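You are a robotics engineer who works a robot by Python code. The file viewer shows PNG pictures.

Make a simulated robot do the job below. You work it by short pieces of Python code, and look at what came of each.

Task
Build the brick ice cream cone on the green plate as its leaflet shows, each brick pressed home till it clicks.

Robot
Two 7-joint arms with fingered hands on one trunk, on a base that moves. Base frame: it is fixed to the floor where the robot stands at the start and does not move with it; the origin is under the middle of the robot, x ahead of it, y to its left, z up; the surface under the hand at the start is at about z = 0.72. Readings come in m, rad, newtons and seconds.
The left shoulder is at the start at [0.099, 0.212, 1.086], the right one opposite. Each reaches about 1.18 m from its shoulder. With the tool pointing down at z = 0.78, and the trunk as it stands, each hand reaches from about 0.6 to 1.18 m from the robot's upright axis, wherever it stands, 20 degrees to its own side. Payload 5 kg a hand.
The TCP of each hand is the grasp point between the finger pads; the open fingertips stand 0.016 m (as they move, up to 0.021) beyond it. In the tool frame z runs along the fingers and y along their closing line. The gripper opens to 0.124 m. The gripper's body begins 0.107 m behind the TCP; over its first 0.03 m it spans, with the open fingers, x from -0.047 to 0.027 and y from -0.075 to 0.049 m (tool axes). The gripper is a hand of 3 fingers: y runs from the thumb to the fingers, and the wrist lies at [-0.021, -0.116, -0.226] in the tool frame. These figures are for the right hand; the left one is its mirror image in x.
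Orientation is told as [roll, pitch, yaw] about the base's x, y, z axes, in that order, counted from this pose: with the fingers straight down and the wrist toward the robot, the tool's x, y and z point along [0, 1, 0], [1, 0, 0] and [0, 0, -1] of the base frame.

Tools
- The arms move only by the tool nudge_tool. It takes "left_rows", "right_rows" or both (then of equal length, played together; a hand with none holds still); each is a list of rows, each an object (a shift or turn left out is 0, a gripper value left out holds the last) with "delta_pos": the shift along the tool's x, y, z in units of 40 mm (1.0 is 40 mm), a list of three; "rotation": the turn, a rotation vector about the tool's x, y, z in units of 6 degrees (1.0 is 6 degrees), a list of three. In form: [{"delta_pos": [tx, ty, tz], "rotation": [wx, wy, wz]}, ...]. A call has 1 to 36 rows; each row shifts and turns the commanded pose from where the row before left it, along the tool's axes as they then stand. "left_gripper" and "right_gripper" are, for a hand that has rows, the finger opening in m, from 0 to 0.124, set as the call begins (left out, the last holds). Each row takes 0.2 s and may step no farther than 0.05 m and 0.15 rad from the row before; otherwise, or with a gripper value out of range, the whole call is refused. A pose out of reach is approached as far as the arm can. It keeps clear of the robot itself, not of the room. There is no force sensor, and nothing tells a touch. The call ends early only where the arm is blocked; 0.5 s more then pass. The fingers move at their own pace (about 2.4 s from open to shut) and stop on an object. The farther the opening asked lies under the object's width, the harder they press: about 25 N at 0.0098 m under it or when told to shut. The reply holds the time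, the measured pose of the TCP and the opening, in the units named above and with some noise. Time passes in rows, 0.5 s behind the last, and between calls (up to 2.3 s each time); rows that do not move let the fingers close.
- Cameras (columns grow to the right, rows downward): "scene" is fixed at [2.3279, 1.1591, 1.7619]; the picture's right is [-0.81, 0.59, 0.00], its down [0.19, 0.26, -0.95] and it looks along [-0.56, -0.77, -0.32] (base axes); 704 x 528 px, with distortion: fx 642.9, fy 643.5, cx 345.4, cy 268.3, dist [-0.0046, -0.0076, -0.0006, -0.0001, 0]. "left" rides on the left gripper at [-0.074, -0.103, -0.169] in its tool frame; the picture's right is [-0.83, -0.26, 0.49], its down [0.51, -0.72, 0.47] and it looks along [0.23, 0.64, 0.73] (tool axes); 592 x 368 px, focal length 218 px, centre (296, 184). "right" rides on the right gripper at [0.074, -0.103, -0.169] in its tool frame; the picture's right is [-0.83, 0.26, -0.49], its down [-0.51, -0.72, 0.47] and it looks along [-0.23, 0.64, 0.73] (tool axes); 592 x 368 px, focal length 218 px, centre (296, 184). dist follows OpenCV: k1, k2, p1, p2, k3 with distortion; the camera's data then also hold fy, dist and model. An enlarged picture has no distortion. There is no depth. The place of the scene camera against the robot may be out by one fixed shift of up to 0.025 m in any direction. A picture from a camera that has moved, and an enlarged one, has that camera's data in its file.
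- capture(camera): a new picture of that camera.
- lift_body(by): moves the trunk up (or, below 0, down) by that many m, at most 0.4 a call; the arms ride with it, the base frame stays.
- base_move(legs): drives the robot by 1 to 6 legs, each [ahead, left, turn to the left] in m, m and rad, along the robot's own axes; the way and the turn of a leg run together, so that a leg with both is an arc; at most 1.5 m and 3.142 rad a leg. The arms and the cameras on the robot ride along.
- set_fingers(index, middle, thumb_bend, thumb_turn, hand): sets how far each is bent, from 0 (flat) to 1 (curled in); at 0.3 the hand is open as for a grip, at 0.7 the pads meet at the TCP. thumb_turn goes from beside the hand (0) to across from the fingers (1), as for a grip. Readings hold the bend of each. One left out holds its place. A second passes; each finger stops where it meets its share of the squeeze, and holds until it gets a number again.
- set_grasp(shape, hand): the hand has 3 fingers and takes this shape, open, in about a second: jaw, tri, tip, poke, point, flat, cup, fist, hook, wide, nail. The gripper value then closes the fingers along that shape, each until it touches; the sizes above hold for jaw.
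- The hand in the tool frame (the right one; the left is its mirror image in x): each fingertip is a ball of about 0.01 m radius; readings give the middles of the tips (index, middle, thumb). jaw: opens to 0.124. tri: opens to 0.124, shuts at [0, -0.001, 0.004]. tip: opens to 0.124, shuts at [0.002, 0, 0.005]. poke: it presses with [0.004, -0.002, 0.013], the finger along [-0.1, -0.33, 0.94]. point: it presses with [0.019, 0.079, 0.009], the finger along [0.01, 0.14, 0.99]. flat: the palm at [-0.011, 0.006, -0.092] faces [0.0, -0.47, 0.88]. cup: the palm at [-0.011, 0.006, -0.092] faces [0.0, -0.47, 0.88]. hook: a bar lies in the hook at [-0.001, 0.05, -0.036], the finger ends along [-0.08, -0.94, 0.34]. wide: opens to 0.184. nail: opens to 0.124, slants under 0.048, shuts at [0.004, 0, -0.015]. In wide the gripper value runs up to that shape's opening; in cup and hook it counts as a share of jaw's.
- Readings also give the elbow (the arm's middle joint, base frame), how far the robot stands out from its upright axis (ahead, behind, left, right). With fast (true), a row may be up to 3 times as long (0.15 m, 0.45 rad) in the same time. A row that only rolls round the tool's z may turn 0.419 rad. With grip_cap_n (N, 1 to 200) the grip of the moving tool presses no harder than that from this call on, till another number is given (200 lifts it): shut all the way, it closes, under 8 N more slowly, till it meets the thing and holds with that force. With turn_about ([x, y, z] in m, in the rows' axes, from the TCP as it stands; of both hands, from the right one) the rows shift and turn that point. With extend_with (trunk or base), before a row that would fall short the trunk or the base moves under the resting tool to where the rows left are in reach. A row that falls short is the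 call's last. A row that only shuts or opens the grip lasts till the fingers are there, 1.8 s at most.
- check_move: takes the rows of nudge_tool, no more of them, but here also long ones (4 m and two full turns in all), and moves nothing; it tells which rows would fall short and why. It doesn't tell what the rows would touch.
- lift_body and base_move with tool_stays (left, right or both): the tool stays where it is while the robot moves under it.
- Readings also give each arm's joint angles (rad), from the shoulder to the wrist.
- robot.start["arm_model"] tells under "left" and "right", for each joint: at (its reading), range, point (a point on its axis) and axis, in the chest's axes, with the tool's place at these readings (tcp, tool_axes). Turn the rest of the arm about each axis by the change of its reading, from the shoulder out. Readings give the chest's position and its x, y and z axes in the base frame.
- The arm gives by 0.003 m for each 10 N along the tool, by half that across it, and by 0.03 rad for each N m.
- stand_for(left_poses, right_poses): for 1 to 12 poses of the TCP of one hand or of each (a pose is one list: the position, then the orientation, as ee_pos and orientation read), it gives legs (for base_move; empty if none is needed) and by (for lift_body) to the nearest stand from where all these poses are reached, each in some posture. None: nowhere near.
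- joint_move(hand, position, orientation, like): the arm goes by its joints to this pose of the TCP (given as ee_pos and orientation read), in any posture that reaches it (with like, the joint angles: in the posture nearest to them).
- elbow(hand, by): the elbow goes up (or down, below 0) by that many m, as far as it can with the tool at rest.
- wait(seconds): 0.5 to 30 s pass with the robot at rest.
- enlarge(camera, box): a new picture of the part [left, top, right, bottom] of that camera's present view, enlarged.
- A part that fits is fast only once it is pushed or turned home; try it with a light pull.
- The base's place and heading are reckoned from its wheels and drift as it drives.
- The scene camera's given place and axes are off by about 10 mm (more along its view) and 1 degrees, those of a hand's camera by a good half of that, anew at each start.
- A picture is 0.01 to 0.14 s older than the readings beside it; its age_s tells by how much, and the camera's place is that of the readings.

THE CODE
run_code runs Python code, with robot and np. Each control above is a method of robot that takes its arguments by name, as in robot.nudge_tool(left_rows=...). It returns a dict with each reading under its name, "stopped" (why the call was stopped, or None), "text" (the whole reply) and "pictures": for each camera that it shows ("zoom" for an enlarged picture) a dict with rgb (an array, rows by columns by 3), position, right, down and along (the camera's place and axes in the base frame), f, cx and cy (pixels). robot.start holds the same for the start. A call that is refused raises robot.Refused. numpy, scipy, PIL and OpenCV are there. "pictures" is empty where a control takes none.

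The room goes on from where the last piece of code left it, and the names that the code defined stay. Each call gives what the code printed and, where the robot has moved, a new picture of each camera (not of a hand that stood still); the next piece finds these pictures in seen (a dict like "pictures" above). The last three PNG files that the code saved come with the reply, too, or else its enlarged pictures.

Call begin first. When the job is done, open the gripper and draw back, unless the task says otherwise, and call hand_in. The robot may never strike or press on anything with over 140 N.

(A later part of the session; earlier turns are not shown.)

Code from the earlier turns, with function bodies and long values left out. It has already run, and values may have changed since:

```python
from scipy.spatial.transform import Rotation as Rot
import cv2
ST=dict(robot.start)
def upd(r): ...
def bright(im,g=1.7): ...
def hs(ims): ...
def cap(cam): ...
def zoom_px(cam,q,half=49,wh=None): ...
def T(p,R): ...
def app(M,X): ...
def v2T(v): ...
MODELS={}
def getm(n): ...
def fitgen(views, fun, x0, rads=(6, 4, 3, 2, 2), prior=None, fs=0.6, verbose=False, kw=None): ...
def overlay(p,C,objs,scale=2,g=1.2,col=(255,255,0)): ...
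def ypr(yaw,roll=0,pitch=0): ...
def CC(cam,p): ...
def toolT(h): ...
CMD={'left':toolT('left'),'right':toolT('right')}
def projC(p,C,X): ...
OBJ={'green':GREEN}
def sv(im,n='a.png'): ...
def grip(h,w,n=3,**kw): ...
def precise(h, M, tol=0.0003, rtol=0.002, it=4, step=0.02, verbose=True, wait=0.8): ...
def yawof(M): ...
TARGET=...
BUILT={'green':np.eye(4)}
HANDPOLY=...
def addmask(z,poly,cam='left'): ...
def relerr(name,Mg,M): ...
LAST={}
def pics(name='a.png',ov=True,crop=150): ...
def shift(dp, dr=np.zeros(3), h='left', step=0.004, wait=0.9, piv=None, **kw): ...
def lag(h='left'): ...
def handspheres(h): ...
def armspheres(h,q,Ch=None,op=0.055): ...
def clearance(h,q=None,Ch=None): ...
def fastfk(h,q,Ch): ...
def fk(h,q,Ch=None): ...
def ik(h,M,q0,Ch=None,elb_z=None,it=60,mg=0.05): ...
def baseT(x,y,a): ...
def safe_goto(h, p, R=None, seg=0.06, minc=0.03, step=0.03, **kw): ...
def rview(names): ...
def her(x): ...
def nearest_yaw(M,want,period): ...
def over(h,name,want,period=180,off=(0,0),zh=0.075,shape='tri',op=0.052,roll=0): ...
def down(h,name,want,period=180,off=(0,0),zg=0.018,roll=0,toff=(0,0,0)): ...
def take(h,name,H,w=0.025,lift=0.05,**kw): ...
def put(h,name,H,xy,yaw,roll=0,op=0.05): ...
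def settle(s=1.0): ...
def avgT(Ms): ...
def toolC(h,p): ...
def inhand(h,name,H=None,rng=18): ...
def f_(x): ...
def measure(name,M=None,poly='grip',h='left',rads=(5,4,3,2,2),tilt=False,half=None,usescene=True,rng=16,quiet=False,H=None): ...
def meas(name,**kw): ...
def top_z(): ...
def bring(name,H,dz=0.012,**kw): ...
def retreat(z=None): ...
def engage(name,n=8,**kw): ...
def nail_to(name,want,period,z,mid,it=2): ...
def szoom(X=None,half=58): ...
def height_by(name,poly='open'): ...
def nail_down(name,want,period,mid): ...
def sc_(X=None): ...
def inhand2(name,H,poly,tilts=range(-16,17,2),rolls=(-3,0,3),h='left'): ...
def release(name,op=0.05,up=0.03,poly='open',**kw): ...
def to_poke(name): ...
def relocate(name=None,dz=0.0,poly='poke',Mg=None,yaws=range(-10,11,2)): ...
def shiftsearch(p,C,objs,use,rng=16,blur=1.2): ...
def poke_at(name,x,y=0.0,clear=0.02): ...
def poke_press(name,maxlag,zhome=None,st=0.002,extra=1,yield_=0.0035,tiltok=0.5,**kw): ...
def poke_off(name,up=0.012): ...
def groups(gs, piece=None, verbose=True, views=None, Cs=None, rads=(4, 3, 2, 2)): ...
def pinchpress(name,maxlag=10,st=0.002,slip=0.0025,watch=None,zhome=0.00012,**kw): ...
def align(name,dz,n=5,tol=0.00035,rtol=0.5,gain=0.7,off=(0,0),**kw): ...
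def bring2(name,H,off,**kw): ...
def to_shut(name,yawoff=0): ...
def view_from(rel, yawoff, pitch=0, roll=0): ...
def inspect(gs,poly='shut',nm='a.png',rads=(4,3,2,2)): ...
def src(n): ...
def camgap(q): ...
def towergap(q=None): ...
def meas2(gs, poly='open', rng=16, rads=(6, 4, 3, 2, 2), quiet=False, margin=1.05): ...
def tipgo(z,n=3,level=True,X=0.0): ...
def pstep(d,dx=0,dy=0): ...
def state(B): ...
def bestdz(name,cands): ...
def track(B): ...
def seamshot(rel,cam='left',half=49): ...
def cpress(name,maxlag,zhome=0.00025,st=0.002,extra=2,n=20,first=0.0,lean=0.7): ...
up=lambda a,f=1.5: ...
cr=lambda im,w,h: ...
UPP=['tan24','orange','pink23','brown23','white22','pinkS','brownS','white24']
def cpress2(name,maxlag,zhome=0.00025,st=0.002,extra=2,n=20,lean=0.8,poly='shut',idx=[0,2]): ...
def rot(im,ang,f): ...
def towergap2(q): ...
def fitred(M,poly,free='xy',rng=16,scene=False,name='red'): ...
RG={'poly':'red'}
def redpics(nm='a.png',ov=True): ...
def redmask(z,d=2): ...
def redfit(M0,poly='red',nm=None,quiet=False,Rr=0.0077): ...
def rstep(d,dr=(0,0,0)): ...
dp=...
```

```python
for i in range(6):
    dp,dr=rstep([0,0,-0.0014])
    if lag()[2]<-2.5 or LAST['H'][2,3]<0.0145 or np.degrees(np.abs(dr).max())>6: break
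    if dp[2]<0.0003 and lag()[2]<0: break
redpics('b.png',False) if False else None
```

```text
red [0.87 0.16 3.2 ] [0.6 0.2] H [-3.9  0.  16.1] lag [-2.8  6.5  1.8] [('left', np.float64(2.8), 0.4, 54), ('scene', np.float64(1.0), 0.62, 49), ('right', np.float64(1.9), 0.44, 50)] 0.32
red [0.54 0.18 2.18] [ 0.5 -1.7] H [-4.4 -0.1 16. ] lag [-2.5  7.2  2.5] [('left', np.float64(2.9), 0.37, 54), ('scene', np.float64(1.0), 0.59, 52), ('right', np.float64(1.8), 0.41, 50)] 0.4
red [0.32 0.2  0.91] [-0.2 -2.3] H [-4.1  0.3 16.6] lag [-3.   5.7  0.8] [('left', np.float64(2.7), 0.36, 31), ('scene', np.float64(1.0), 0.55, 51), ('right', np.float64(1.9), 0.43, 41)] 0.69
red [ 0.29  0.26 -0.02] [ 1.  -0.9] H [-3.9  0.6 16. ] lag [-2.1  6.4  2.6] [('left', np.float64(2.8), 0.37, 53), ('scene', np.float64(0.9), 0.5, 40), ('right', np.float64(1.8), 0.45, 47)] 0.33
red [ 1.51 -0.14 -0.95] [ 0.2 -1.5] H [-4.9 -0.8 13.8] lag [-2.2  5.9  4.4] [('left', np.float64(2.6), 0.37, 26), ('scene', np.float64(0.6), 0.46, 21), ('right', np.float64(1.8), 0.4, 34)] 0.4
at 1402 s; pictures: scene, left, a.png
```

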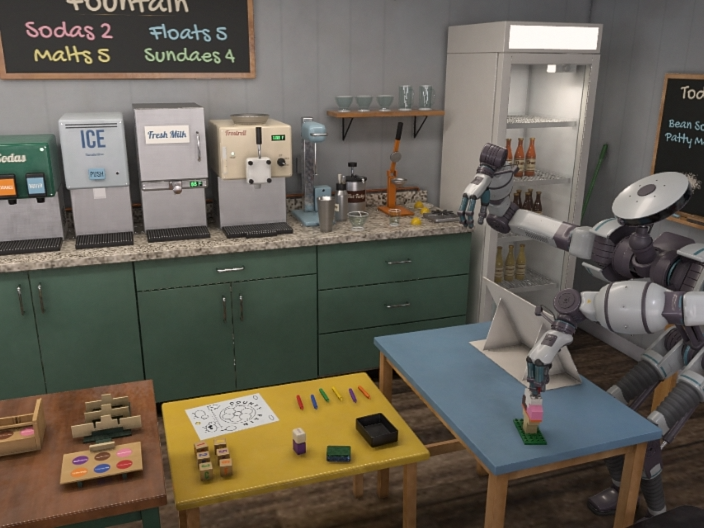

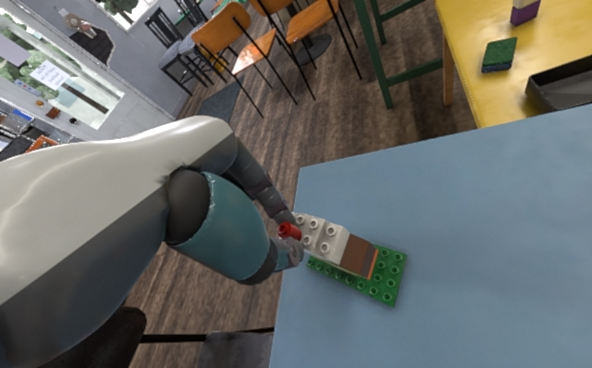

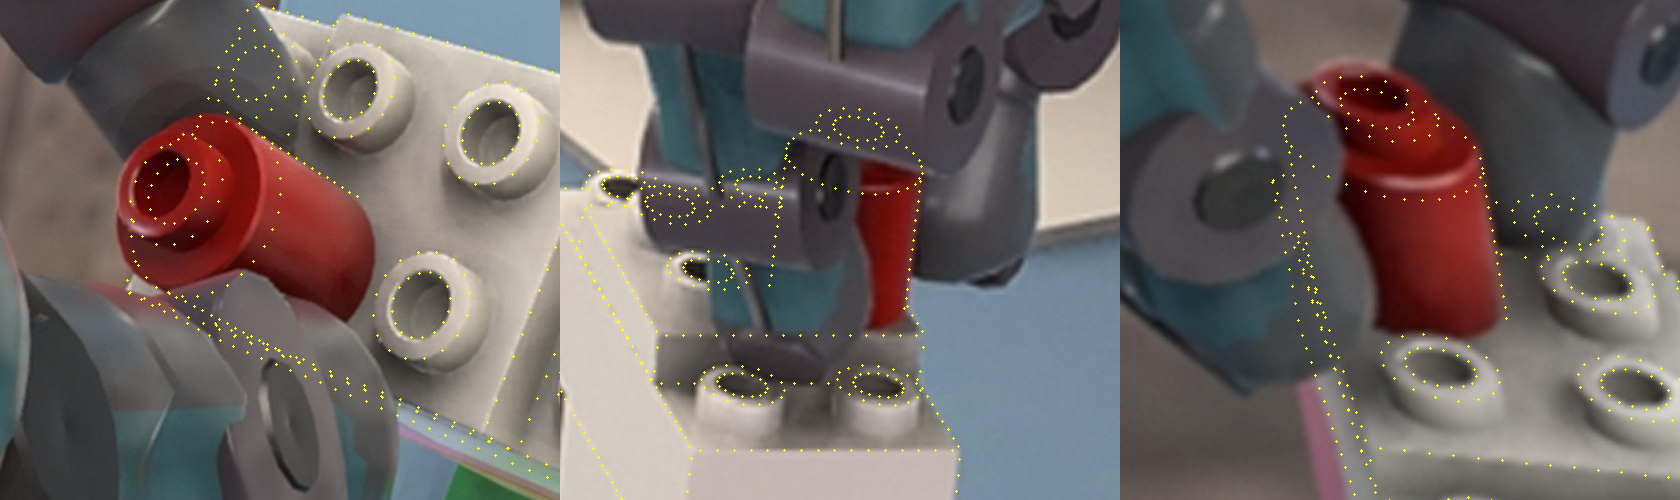

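```python
dp,dr=redfit(OBJ['green']@TARGET['red'],nm='b.png');print(ST['left_opening'],ST['left_fingertips'])
grip('left',0.028,4);settle(0.5)
shift([0,0,0.045],step=0.005,wait=0.6)
BUILT.pop('red',None)
relocate(None,poly='open',yaws=range(-4,5,1))
dp,dr=redfit(OBJ['green']@TARGET['red'],poly='tip',nm='a.png');print(ST['left_fingertips'])
```

```text
red [0.63 0.11 0.43] [ 0.8 -0.8] H [-4.4  0.  12.5] lag [-2.2  5.9  4.4] [('left', np.float64(2.6), 0.37, 53), ('scene', np.float64(0.6), 0.47, 28), ('right', np.float64(1.8), 0.4, 51)] 0.26
0.0115 [[-0.0028, 0.0146, 0.0051], [0.0129, -0.0044, -0.0629], [0.0, -0.0177, 0.0043]]
relocate 5.26 [912.2  124.15 720.3 ] [  -0.      0.   -125.29]
red [ 0.57 -0.1  -0.04] [ 0.  -1.3] H [-4.6  4.8 57.8] lag [-2.9  5.4  4.5] [('left', np.float64(2.9), 0.36, 66), ('scene', np.float64(1.4), 0.35, 101), ('right', np.float64(2.3), 0.36, 80)] 0.49
[[-0.0029, 0.0232, 0.0043], [0.0131, -0.0033, -0.057], [-0.0005, -0.0243, 0.0032]]
at 1408 s; pictures: scene, left, b.png, a.png
```

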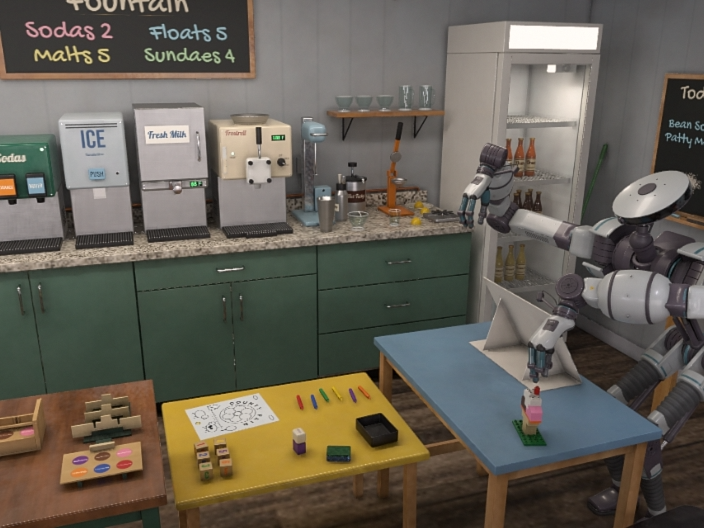

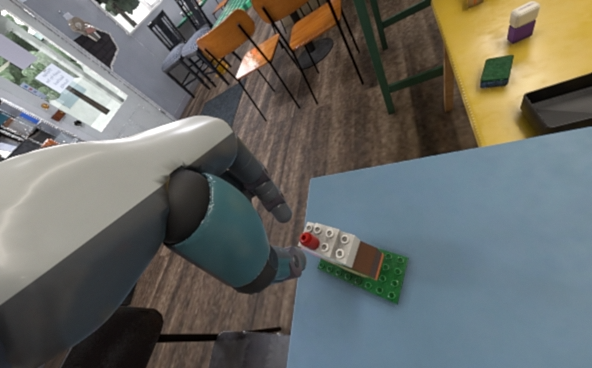

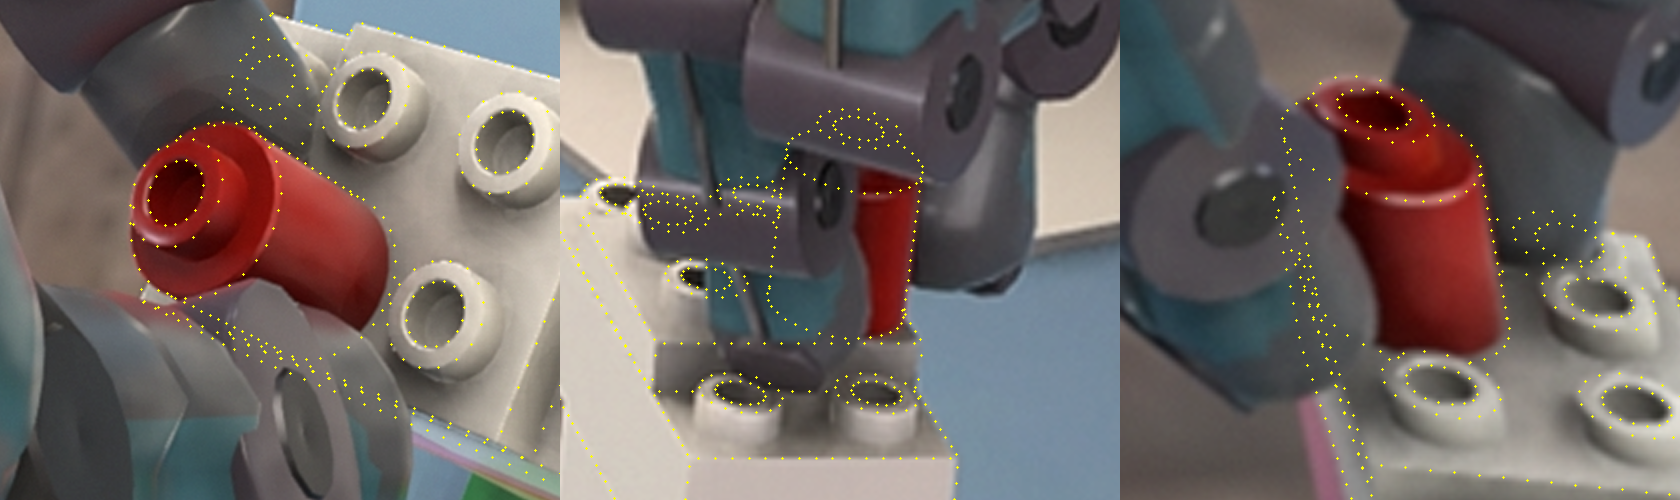

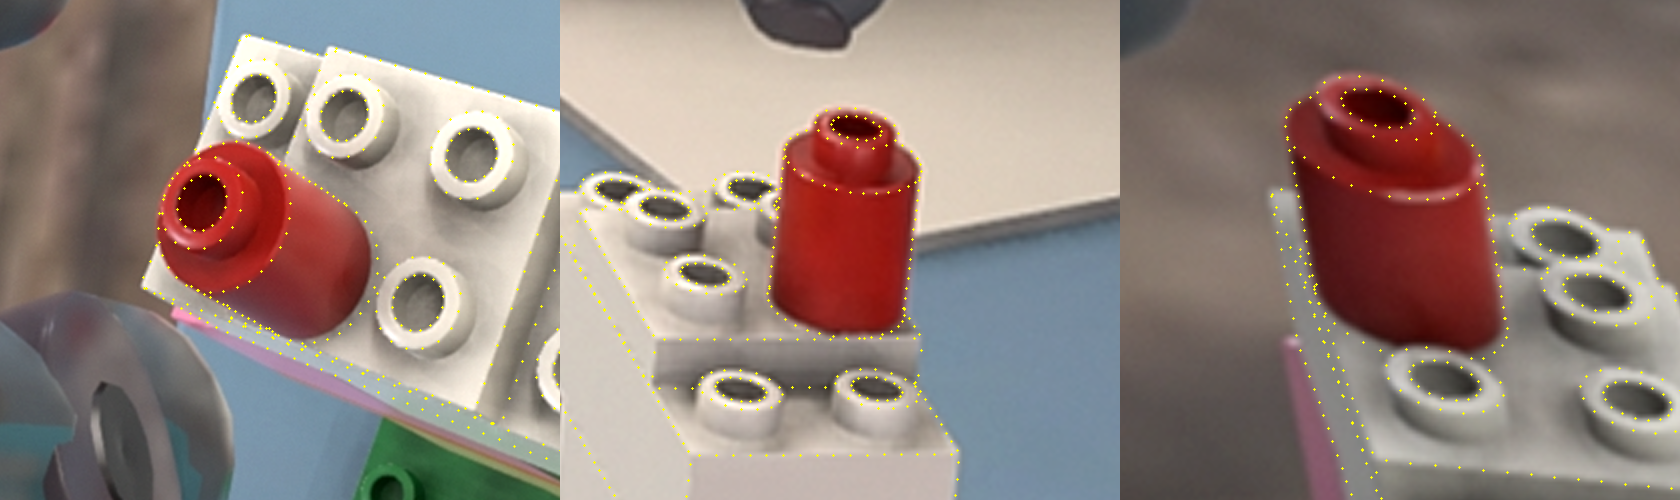

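```python
BUILT['red']=TARGET['red']
def towergap2(q):
    Gi=np.linalg.inv(OBJ['green']);out={}
    boxes=[([0,0,0.005],[0.064,0.032,0.006]),([0,0,0.035],[0.032,0.016,0.035]),([0,0,0.082],[0.048,0.016,0.02]),([0,0,0.118],[0.036,0.016,0.021]),([-0.008,-0.008,0.145],[0.008,0.008,0.013])]
    for c,r,tag in armspheres('left',q):
        p=app(Gi,c);d=min(np.linalg.norm(np.maximum(np.abs(p-b0)-np.array(b1),0)) for b0,b1 in boxes)-r
        out[tag]=round(float(min(out.get(tag,9),d)),3)
    return out
def viewR(yawoff,tilt):
    R0=ypr(yawof(OBJ['green'])+90+yawoff);return Rot.from_rotvec(-R0[:,0]*np.radians(tilt)).as_matrix()@R0
def trypath(ways):
    q=np.array(ST['left_joint angles']);A=CMD['left'].copy();ok=True
    for p,R in ways:
        rv=Rot.from_matrix(A[:3,:3].T@R).as_rotvec();w=[9,9,9,0]
        for t in np.linspace(0,1,7)[1:]:
            q,e=ik('left',T(A[:3,3]+(p-A[:3,3])*t,A[:3,:3]@Rot.from_rotvec(rv*t).as_matrix()),q,mg=0.0)
            w=[min(w[0],min(towergap2(q).values())),min(w[1],min(clearance('left',q).values())),min(w[2],camgap(q)[0]),max(w[3],e)]
        print(np.round(p,3),'tower/leaflet/cam/err',np.round(w,3),q.round(2),'elbow',fk('left',q)[0][3].round(2));A=T(p,R);ok&=w[0]>0.02 and w[1]>0.04 and w[2]>0.055 and w[3]<0.002
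    return ok
Gm=OBJ['green'];R1=viewR(0,30);print(np.linalg.inv(Gm[:3,:3])@R1[:,2])
ways=[(CMD['left'][:3,3]+[0,0,0.03],CMD['left'][:3,:3]),(app(Gm,[-0.118,0.044,0.22]),R1),(app(Gm,[-0.118,0.044,0.08]),R1)]
ok=trypath(ways);print(ok)
if ok:
    for p,R in ways: safe_goto('left',p,R,step=0.02)
    settle(0.8);print(towergap2(np.array(ST['left_joint angles'])))
    a=seamshot([-0.008,-0.012,0.138]);b=seamshot([0,-0.016,0.092],half=75);c=seamshot([0,-0.016,0.03],half=62)
    sv(up(a,2),'a.png');sv(up(b,2),'b.png');sv(up(c,2),'c.png')
```

```text
[ 0.     0.5   -0.866]
[0.909 0.135 0.946] tower/leaflet/cam/err [0.034 0.161 0.112 0.   ] [ 2.61  0.96 -1.91  2.03  1.11 -1.47  1.53] elbow [0.64 0.54 1.2 ]
[1.016 0.195 0.94 ] tower/leaflet/cam/err [0.046 0.174 0.112 0.   ] [ 2.52  1.28 -1.99  1.89  0.92 -0.37  0.78] elbow [0.55 0.65 1.13]
[1.016 0.195 0.8  ] tower/leaflet/cam/err [0.053 0.268 0.112 0.   ] [ 2.09  1.25 -1.78  1.83  0.36 -0.28  1.19] elbow [0.56 0.64 1.07]
True
left at [0.903  0.1356 0.9433] min clearance 0.169 elbow [0.6359, 0.5433, 1.1945] q [ 2.59  0.97 -1.88  2.05  1.1  -1.48  1.53]
left at [1.0102 0.1976 0.9365] min clearance 0.27 elbow [0.5404, 0.6501, 1.1256] q [ 2.52  1.3  -1.98  1.91  0.91 -0.38  0.77]
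left at [1.0096 0.1968 0.7965] min clearance 0.277 elbow [0.5541, 0.6415, 1.0597] q [ 2.09  1.27 -1.77  1.85  0.34 -0.28  1.2 ]
{'upper': 0.537, 'fore': 0.153, 'wrist': 0.138, 'hand': 0.059, 'palm': 0.056, 'cam': 0.094, 'fing': 0.058, 'thumb': 0.05}
at 1414 s; pictures: scene, left, a.png, b.png, c.png
```

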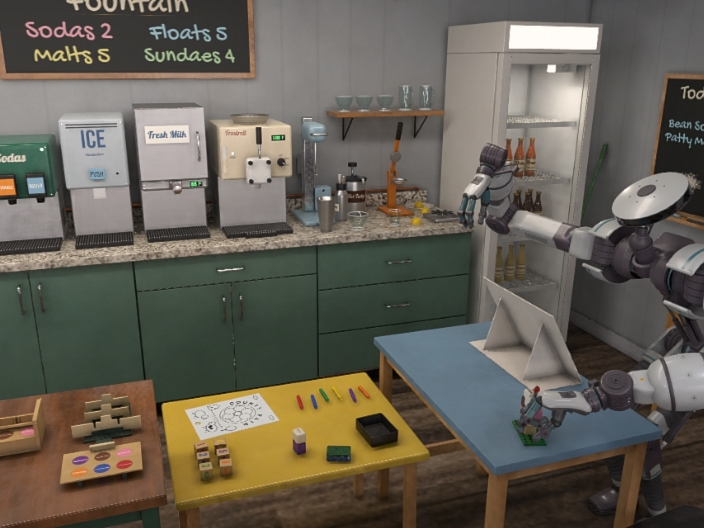

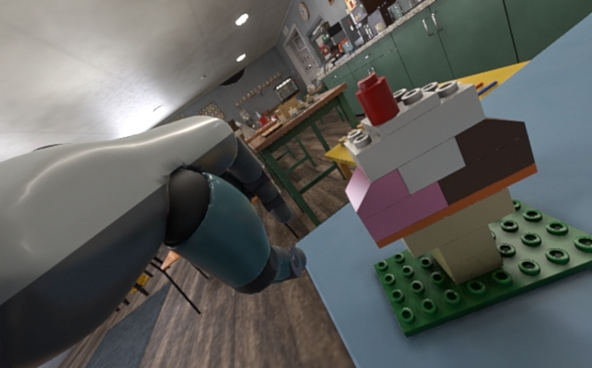

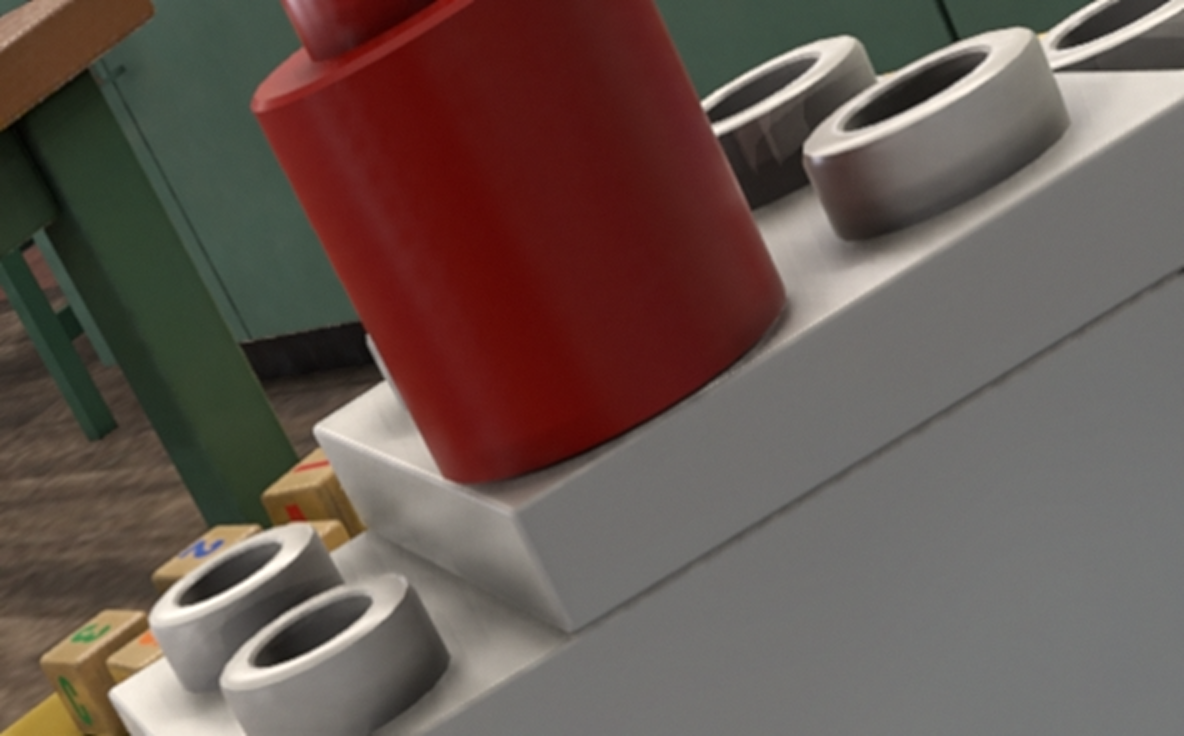

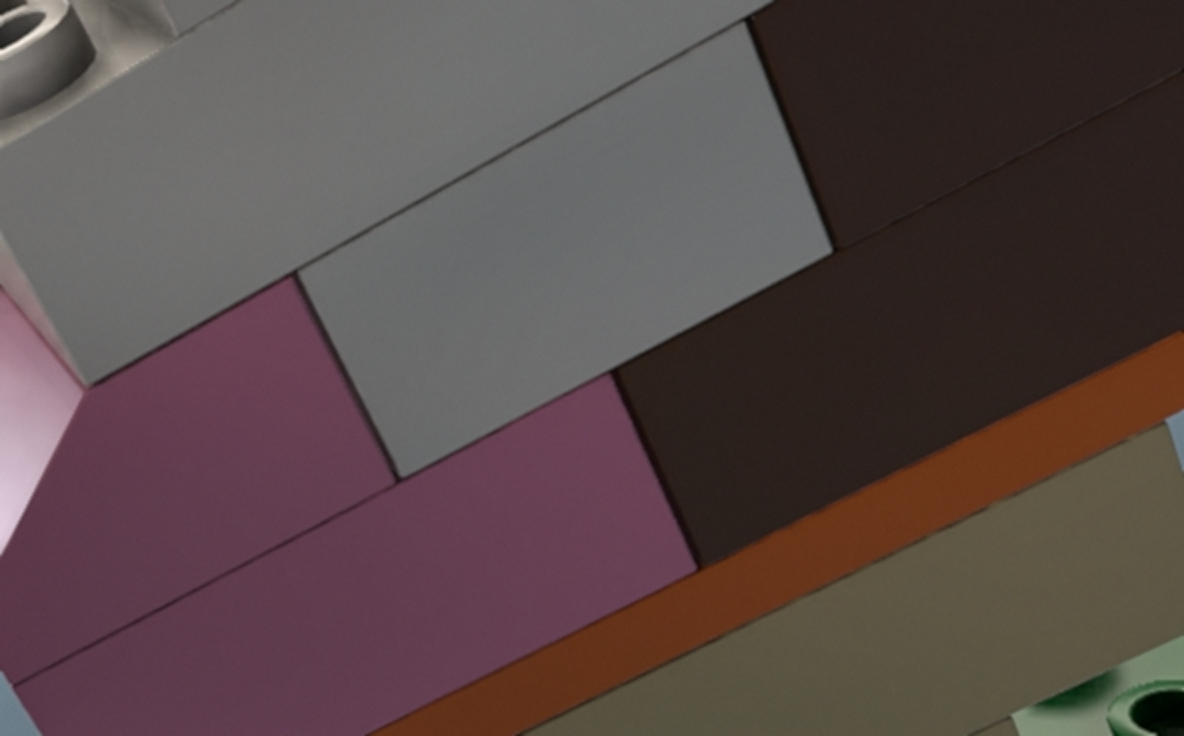

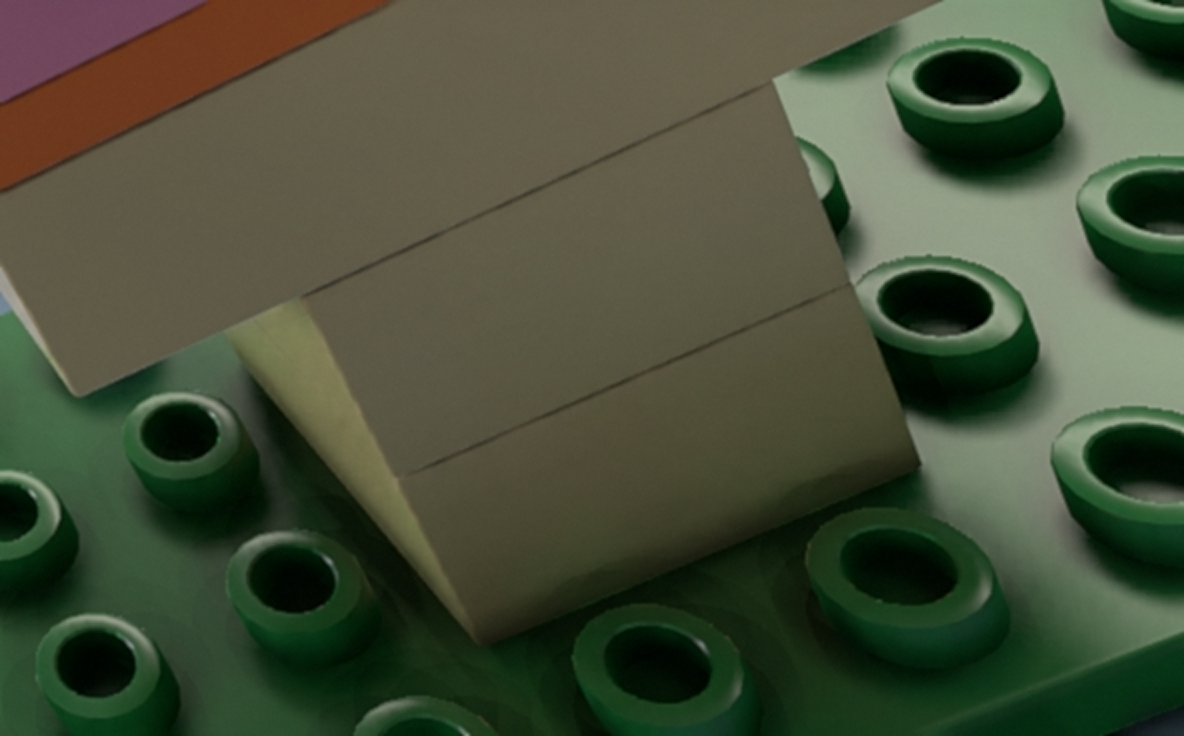

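```python
ways=[(app(OBJ['green'],[-0.118,0.044,0.052]),R1)]
if trypath(ways):
    safe_goto('left',*ways[0],step=0.01);settle(0.8)
    a=seamshot([-0.006,-0.014,0.136]);p=cap('left');print(app(np.linalg.inv(OBJ['green']),CC('left',p)[:3,3]))
    z=robot.enlarge(camera='left',box=[300,20,592,368])['pictures']['zoom']
    sv(up(np.asarray(a).astype(np.uint8),2),'a.png');sv(bright(up(np.asarray(z['rgb']).astype(np.uint8),2)),'b.png')
```

```text
[1.016 0.195 0.772] tower/leaflet/cam/err [0.044 0.28  0.112 0.   ] [ 2.01  1.24 -1.72  1.81  0.27 -0.26  1.25] elbow [0.56 0.64 1.05]
left at [1.0104 0.1965 0.7689] min clearance 0.282 elbow [0.5545, 0.6398, 1.0429] q [ 1.97  1.25 -1.69  1.83  0.24 -0.27  1.26]
[-0.0389 -0.1304  0.1418]
at 1415 s; pictures: scene, left, a.png, b.png
```

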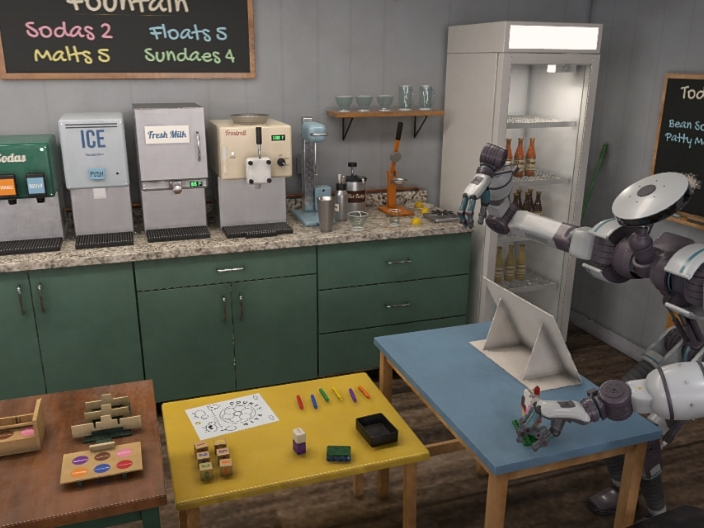

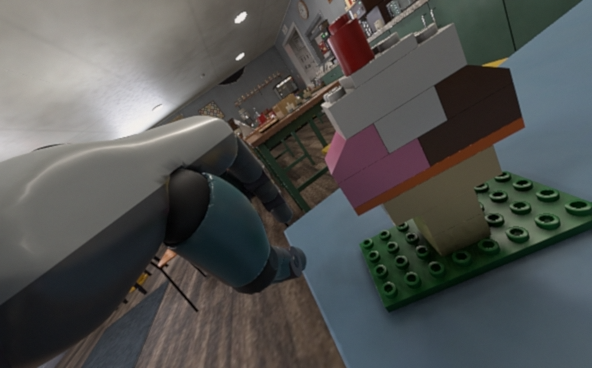

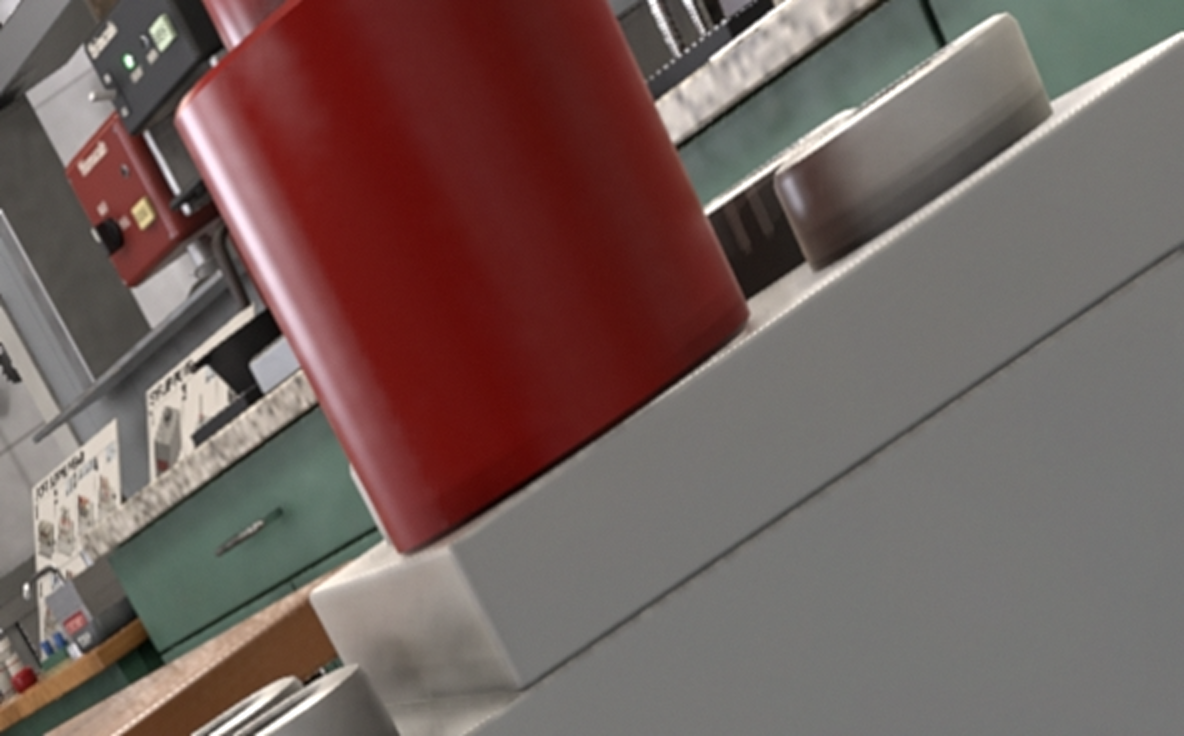

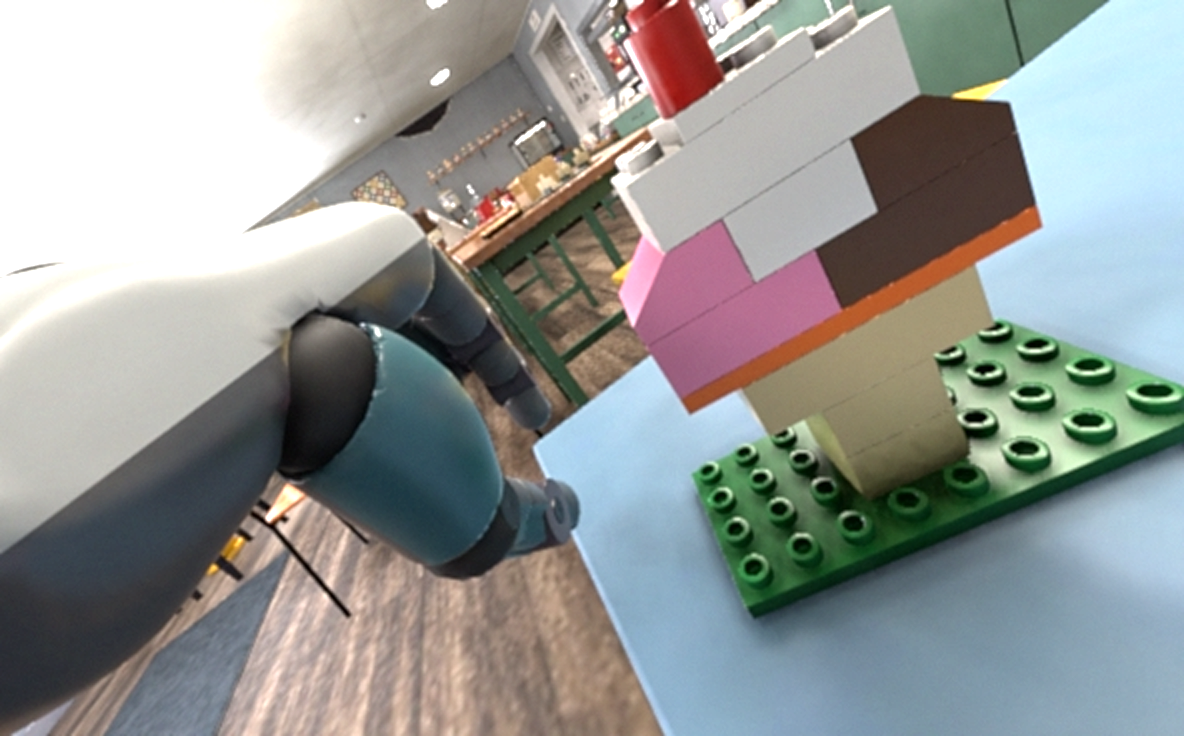

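```python
Gm=OBJ['green'];R2=viewR(-90,0);Rm=viewR(-45,10)
ways=[(app(Gm,[-0.125,0.044,0.23]),R1),(app(Gm,[-0.06,0.11,0.23]),Rm),(app(Gm,[-0.01,0.15,0.16]),R2),(app(Gm,[-0.01,0.15,0.045]),R2)]
safe_goto('left',*ways[0],step=0.02)
r=upd(robot.elbow(hand='left',by=0.05));print(r['stopped'],ST['left_elbow'])
print(trypath(ways[1:]))
```

```text
left at [1.0143 0.2045 0.9475] min clearance 0.279 elbow [0.5379, 0.6529, 1.1309] q [ 2.46  1.3  -1.92  1.89  0.95 -0.37  0.72]
None [0.5427, 0.6469, 1.1819]
[1.037 0.11  0.95 ] tower/leaflet/cam/err [0.095 0.292 0.099 0.   ] [ 2.44  0.89 -1.88  1.31  2.4  -0.94 -0.97] elbow [0.66 0.51 1.18]
[1.04  0.046 0.88 ] tower/leaflet/cam/err [0.102 0.282 0.063 0.   ] [ 2.29  0.5  -1.83  0.81  2.42 -1.53 -1.66] elbow [0.73 0.33 1.14]
[1.04  0.046 0.765] tower/leaflet/cam/err [0.093 0.258 0.065 0.   ] [ 2.15  0.47 -1.84  0.75  2.41 -1.44 -1.76] elbow [0.74 0.32 1.08]
True
at 1419 s; pictures: scene, left
```

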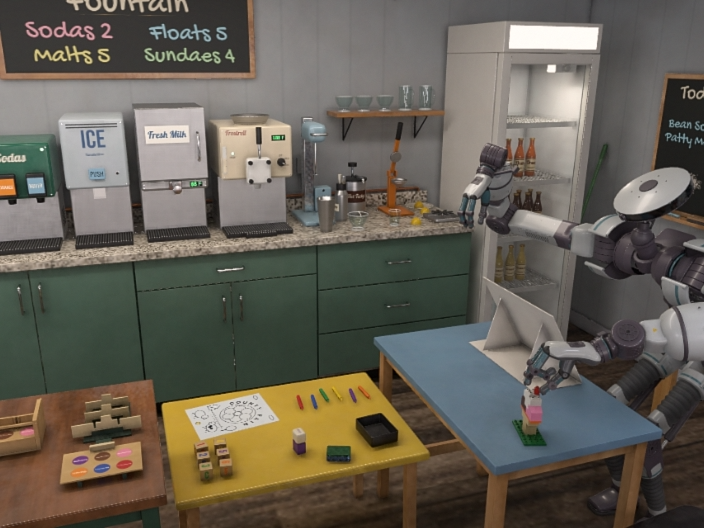

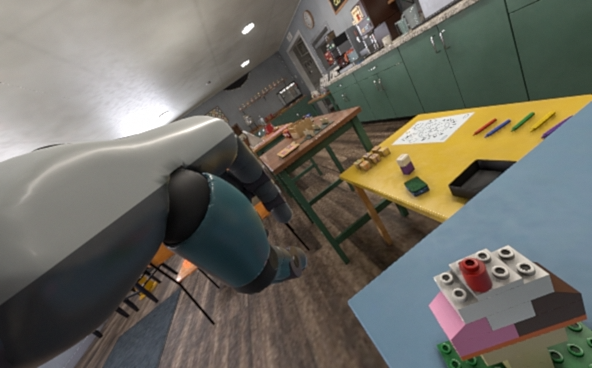

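```python
R2=viewR(-82,0)
ways=[(app(Gm,[-0.06,0.11,0.23]),Rm),(app(Gm,[-0.02,0.145,0.16]),R2),(app(Gm,[-0.02,0.145,0.045]),R2)]
if trypath(ways):
    for p,R in ways: safe_goto('left',p,R,step=0.02);print(min(towergap2(np.array(ST['left_joint angles'])).values()),camgap(np.array(ST['left_joint angles'])))
    settle(0.8)
    a=seamshot([-0.008,0.008,0.128],half=60);b=seamshot([-0.01,0.016,0.088],half=70);c=seamshot([0,0.016,0.03],half=55)
    for im,n in((a,'a'),(b,'b'),(c,'c')): sv(up(np.asarray(im).astype(np.uint8),2),n+'.png')
```

```text
[1.037 0.11  0.95 ] tower/leaflet/cam/err [0.095 0.292 0.099 0.   ] [ 2.44  0.89 -1.88  1.31  2.4  -0.94 -0.97] elbow [0.66 0.51 1.18]
[1.042 0.057 0.88 ] tower/leaflet/cam/err [0.1   0.302 0.066 0.   ] [ 2.3   0.56 -1.84  0.89  2.42 -1.43 -1.54] elbow [0.73 0.36 1.14]
[1.042 0.057 0.765] tower/leaflet/cam/err [0.084 0.281 0.068 0.   ] [ 2.16  0.54 -1.85  0.85  2.41 -1.33 -1.63] elbow [0.73 0.35 1.08]
left at [1.0297 0.1105 0.9472] min clearance 0.349 elbow [0.6613, 0.517, 1.1619] q [ 2.42  0.91 -1.84  1.34  2.37 -0.95 -0.95]
0.097 (np.float64(0.099), np.float64(0.051))
left at [1.0359 0.058  0.8766] min clearance 0.303 elbow [0.7255, 0.3769, 1.1296] q [ 2.31  0.59 -1.79  0.94  2.39 -1.43 -1.5 ]
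0.108 (np.float64(0.065), np.float64(0.091))
left at [1.0373 0.0587 0.7616] min clearance 0.285 elbow [0.7292, 0.3648, 1.0709] q [ 2.17  0.57 -1.8   0.9   2.37 -1.34 -1.6 ]
0.078 (np.float64(0.075), np.float64(0.082))
at 1426 s; pictures: scene, left, a.png, b.png, c.png
```

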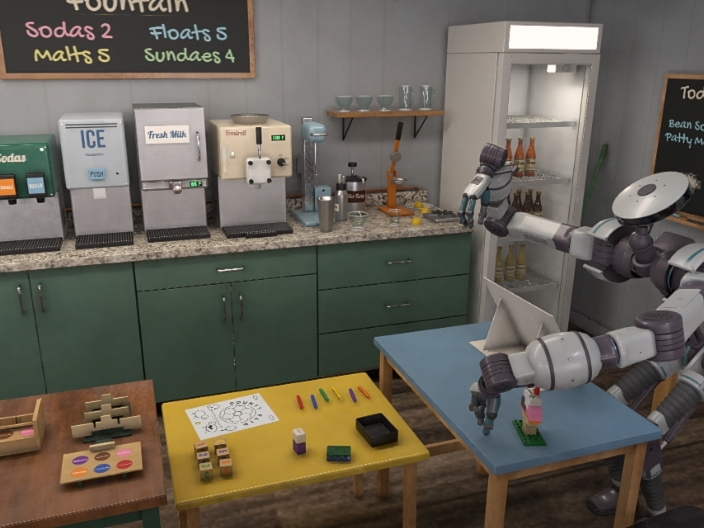

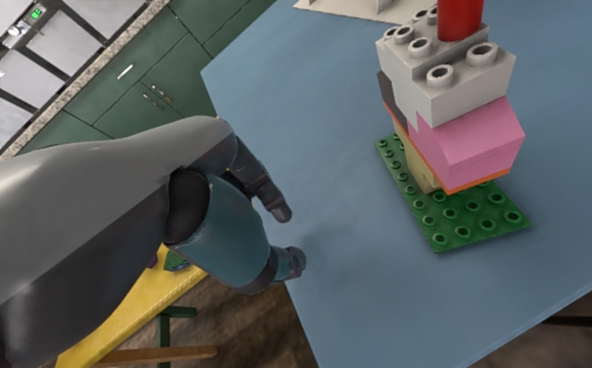

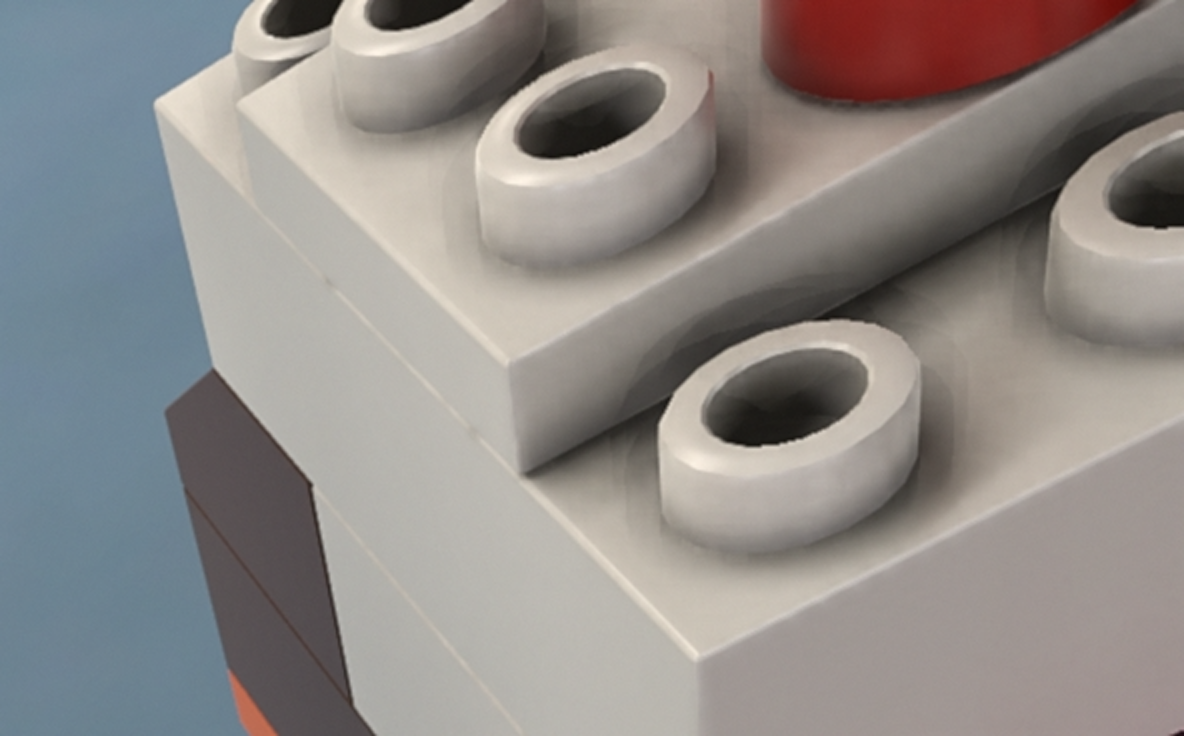

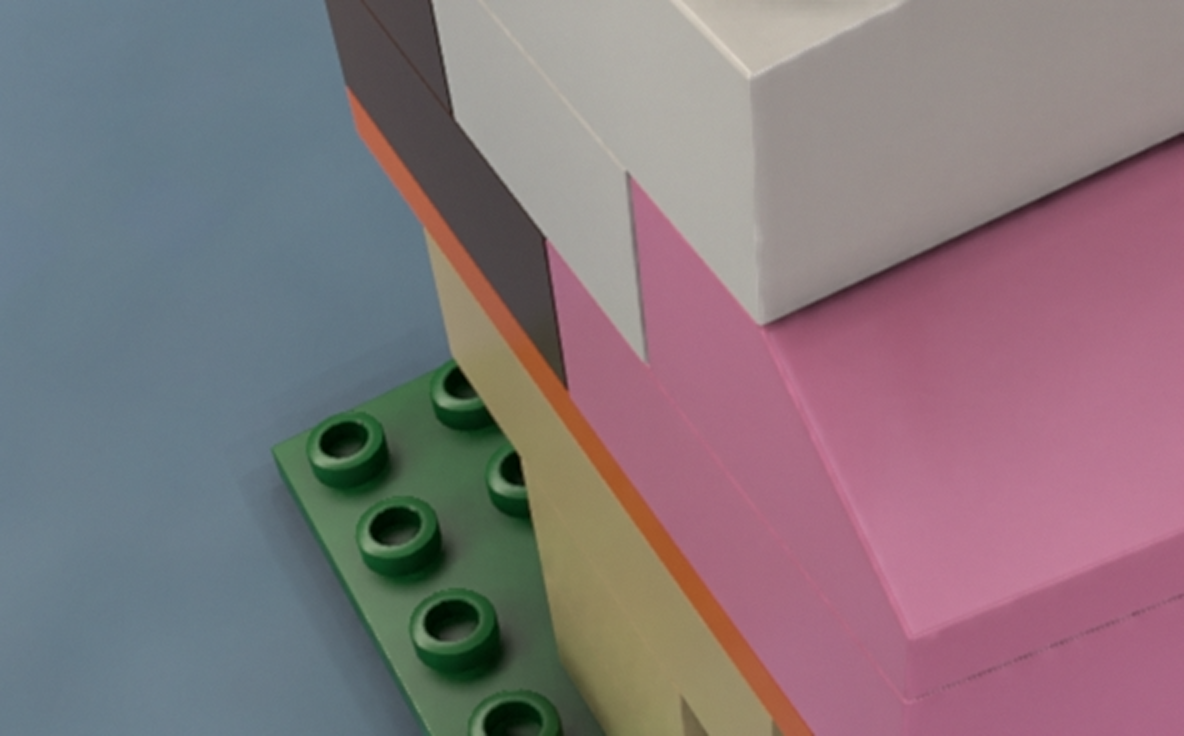

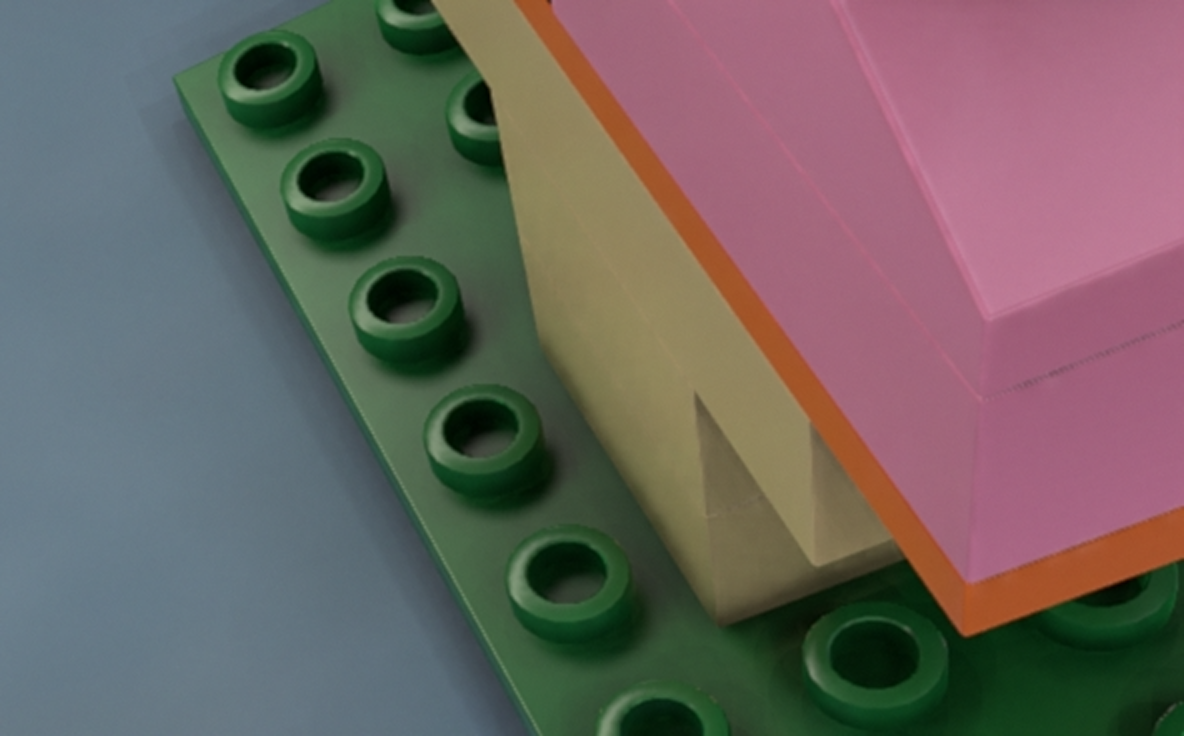

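```python
Gm=OBJ['green'];R3=viewR(0,0)
ways=[(app(Gm,[-0.02,0.145,0.17]),R2),(app(Gm,[-0.04,0.11,0.235]),Rm),(app(Gm,[-0.008,-0.04,0.225]),R3)]
if trypath(ways):
    for p,R in ways: safe_goto('left',p,R,step=0.02)
    grip('left',0.045,3);settle(0.6)
    t=np.array(ST['left_fingertips'][0])+[0,0.002,0];print(t)
    precise('left',T(app(Gm,[-0.008,-0.008,0.19])-R3@t,R3),it=1,step=0.008,verbose=False)
    BUILT.pop('red');B=meas2([UPP+['whiteP']],poly='open',rng=24);BUILT['red']=TARGET['red'];pics()
```

```text
[1.042 0.057 0.89 ] tower/leaflet/cam/err [0.099 0.284 0.062 0.   ] [ 2.32  0.57 -1.78  0.9   2.38 -1.46 -1.51] elbow [0.73 0.37 1.13]
[1.025 0.093 0.955] tower/leaflet/cam/err [0.1   0.317 0.067 0.   ] [ 2.45  0.9  -1.83  1.36  2.34 -0.95 -0.89] elbow [0.66 0.51 1.16]
[0.884 0.154 0.945] tower/leaflet/cam/err [0.048 0.199 0.107 0.   ] [ 2.95  1.09 -2.31  2.03  1.48 -0.83  0.63] elbow [0.56 0.6  1.24]
left at [1.0354 0.0584 0.8862] min clearance 0.304 elbow [0.7261, 0.3781, 1.1347] q [ 2.32  0.59 -1.79  0.94  2.39 -1.44 -1.5 ]
left at [1.0173 0.0952 0.9525] min clearance 0.332 elbow [0.6599, 0.5208, 1.1622] q [ 2.44  0.91 -1.82  1.39  2.32 -0.93 -0.87]
left at [0.8787 0.1552 0.9421] min clearance 0.196 elbow [0.571, 0.6248, 1.164] q [ 2.6   1.19 -1.87  2.06  1.38 -1.01  0.61]
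[-0.0004  0.0339  0.0044]
plate [912.3 123.9] -125.45 lag [-2.8  6.   2.7] sc 2.8 tips [[-9.6, -10.4, 190.0], [-24.0, -45.3, 251.4], [-10.1, -75.4, 190.5]] op 0.0414
      tan24 [-0.51  0.05  0.68] [-0.22  0.06 -0.01]
at 1436 s; pictures: scene, left, a.png
```

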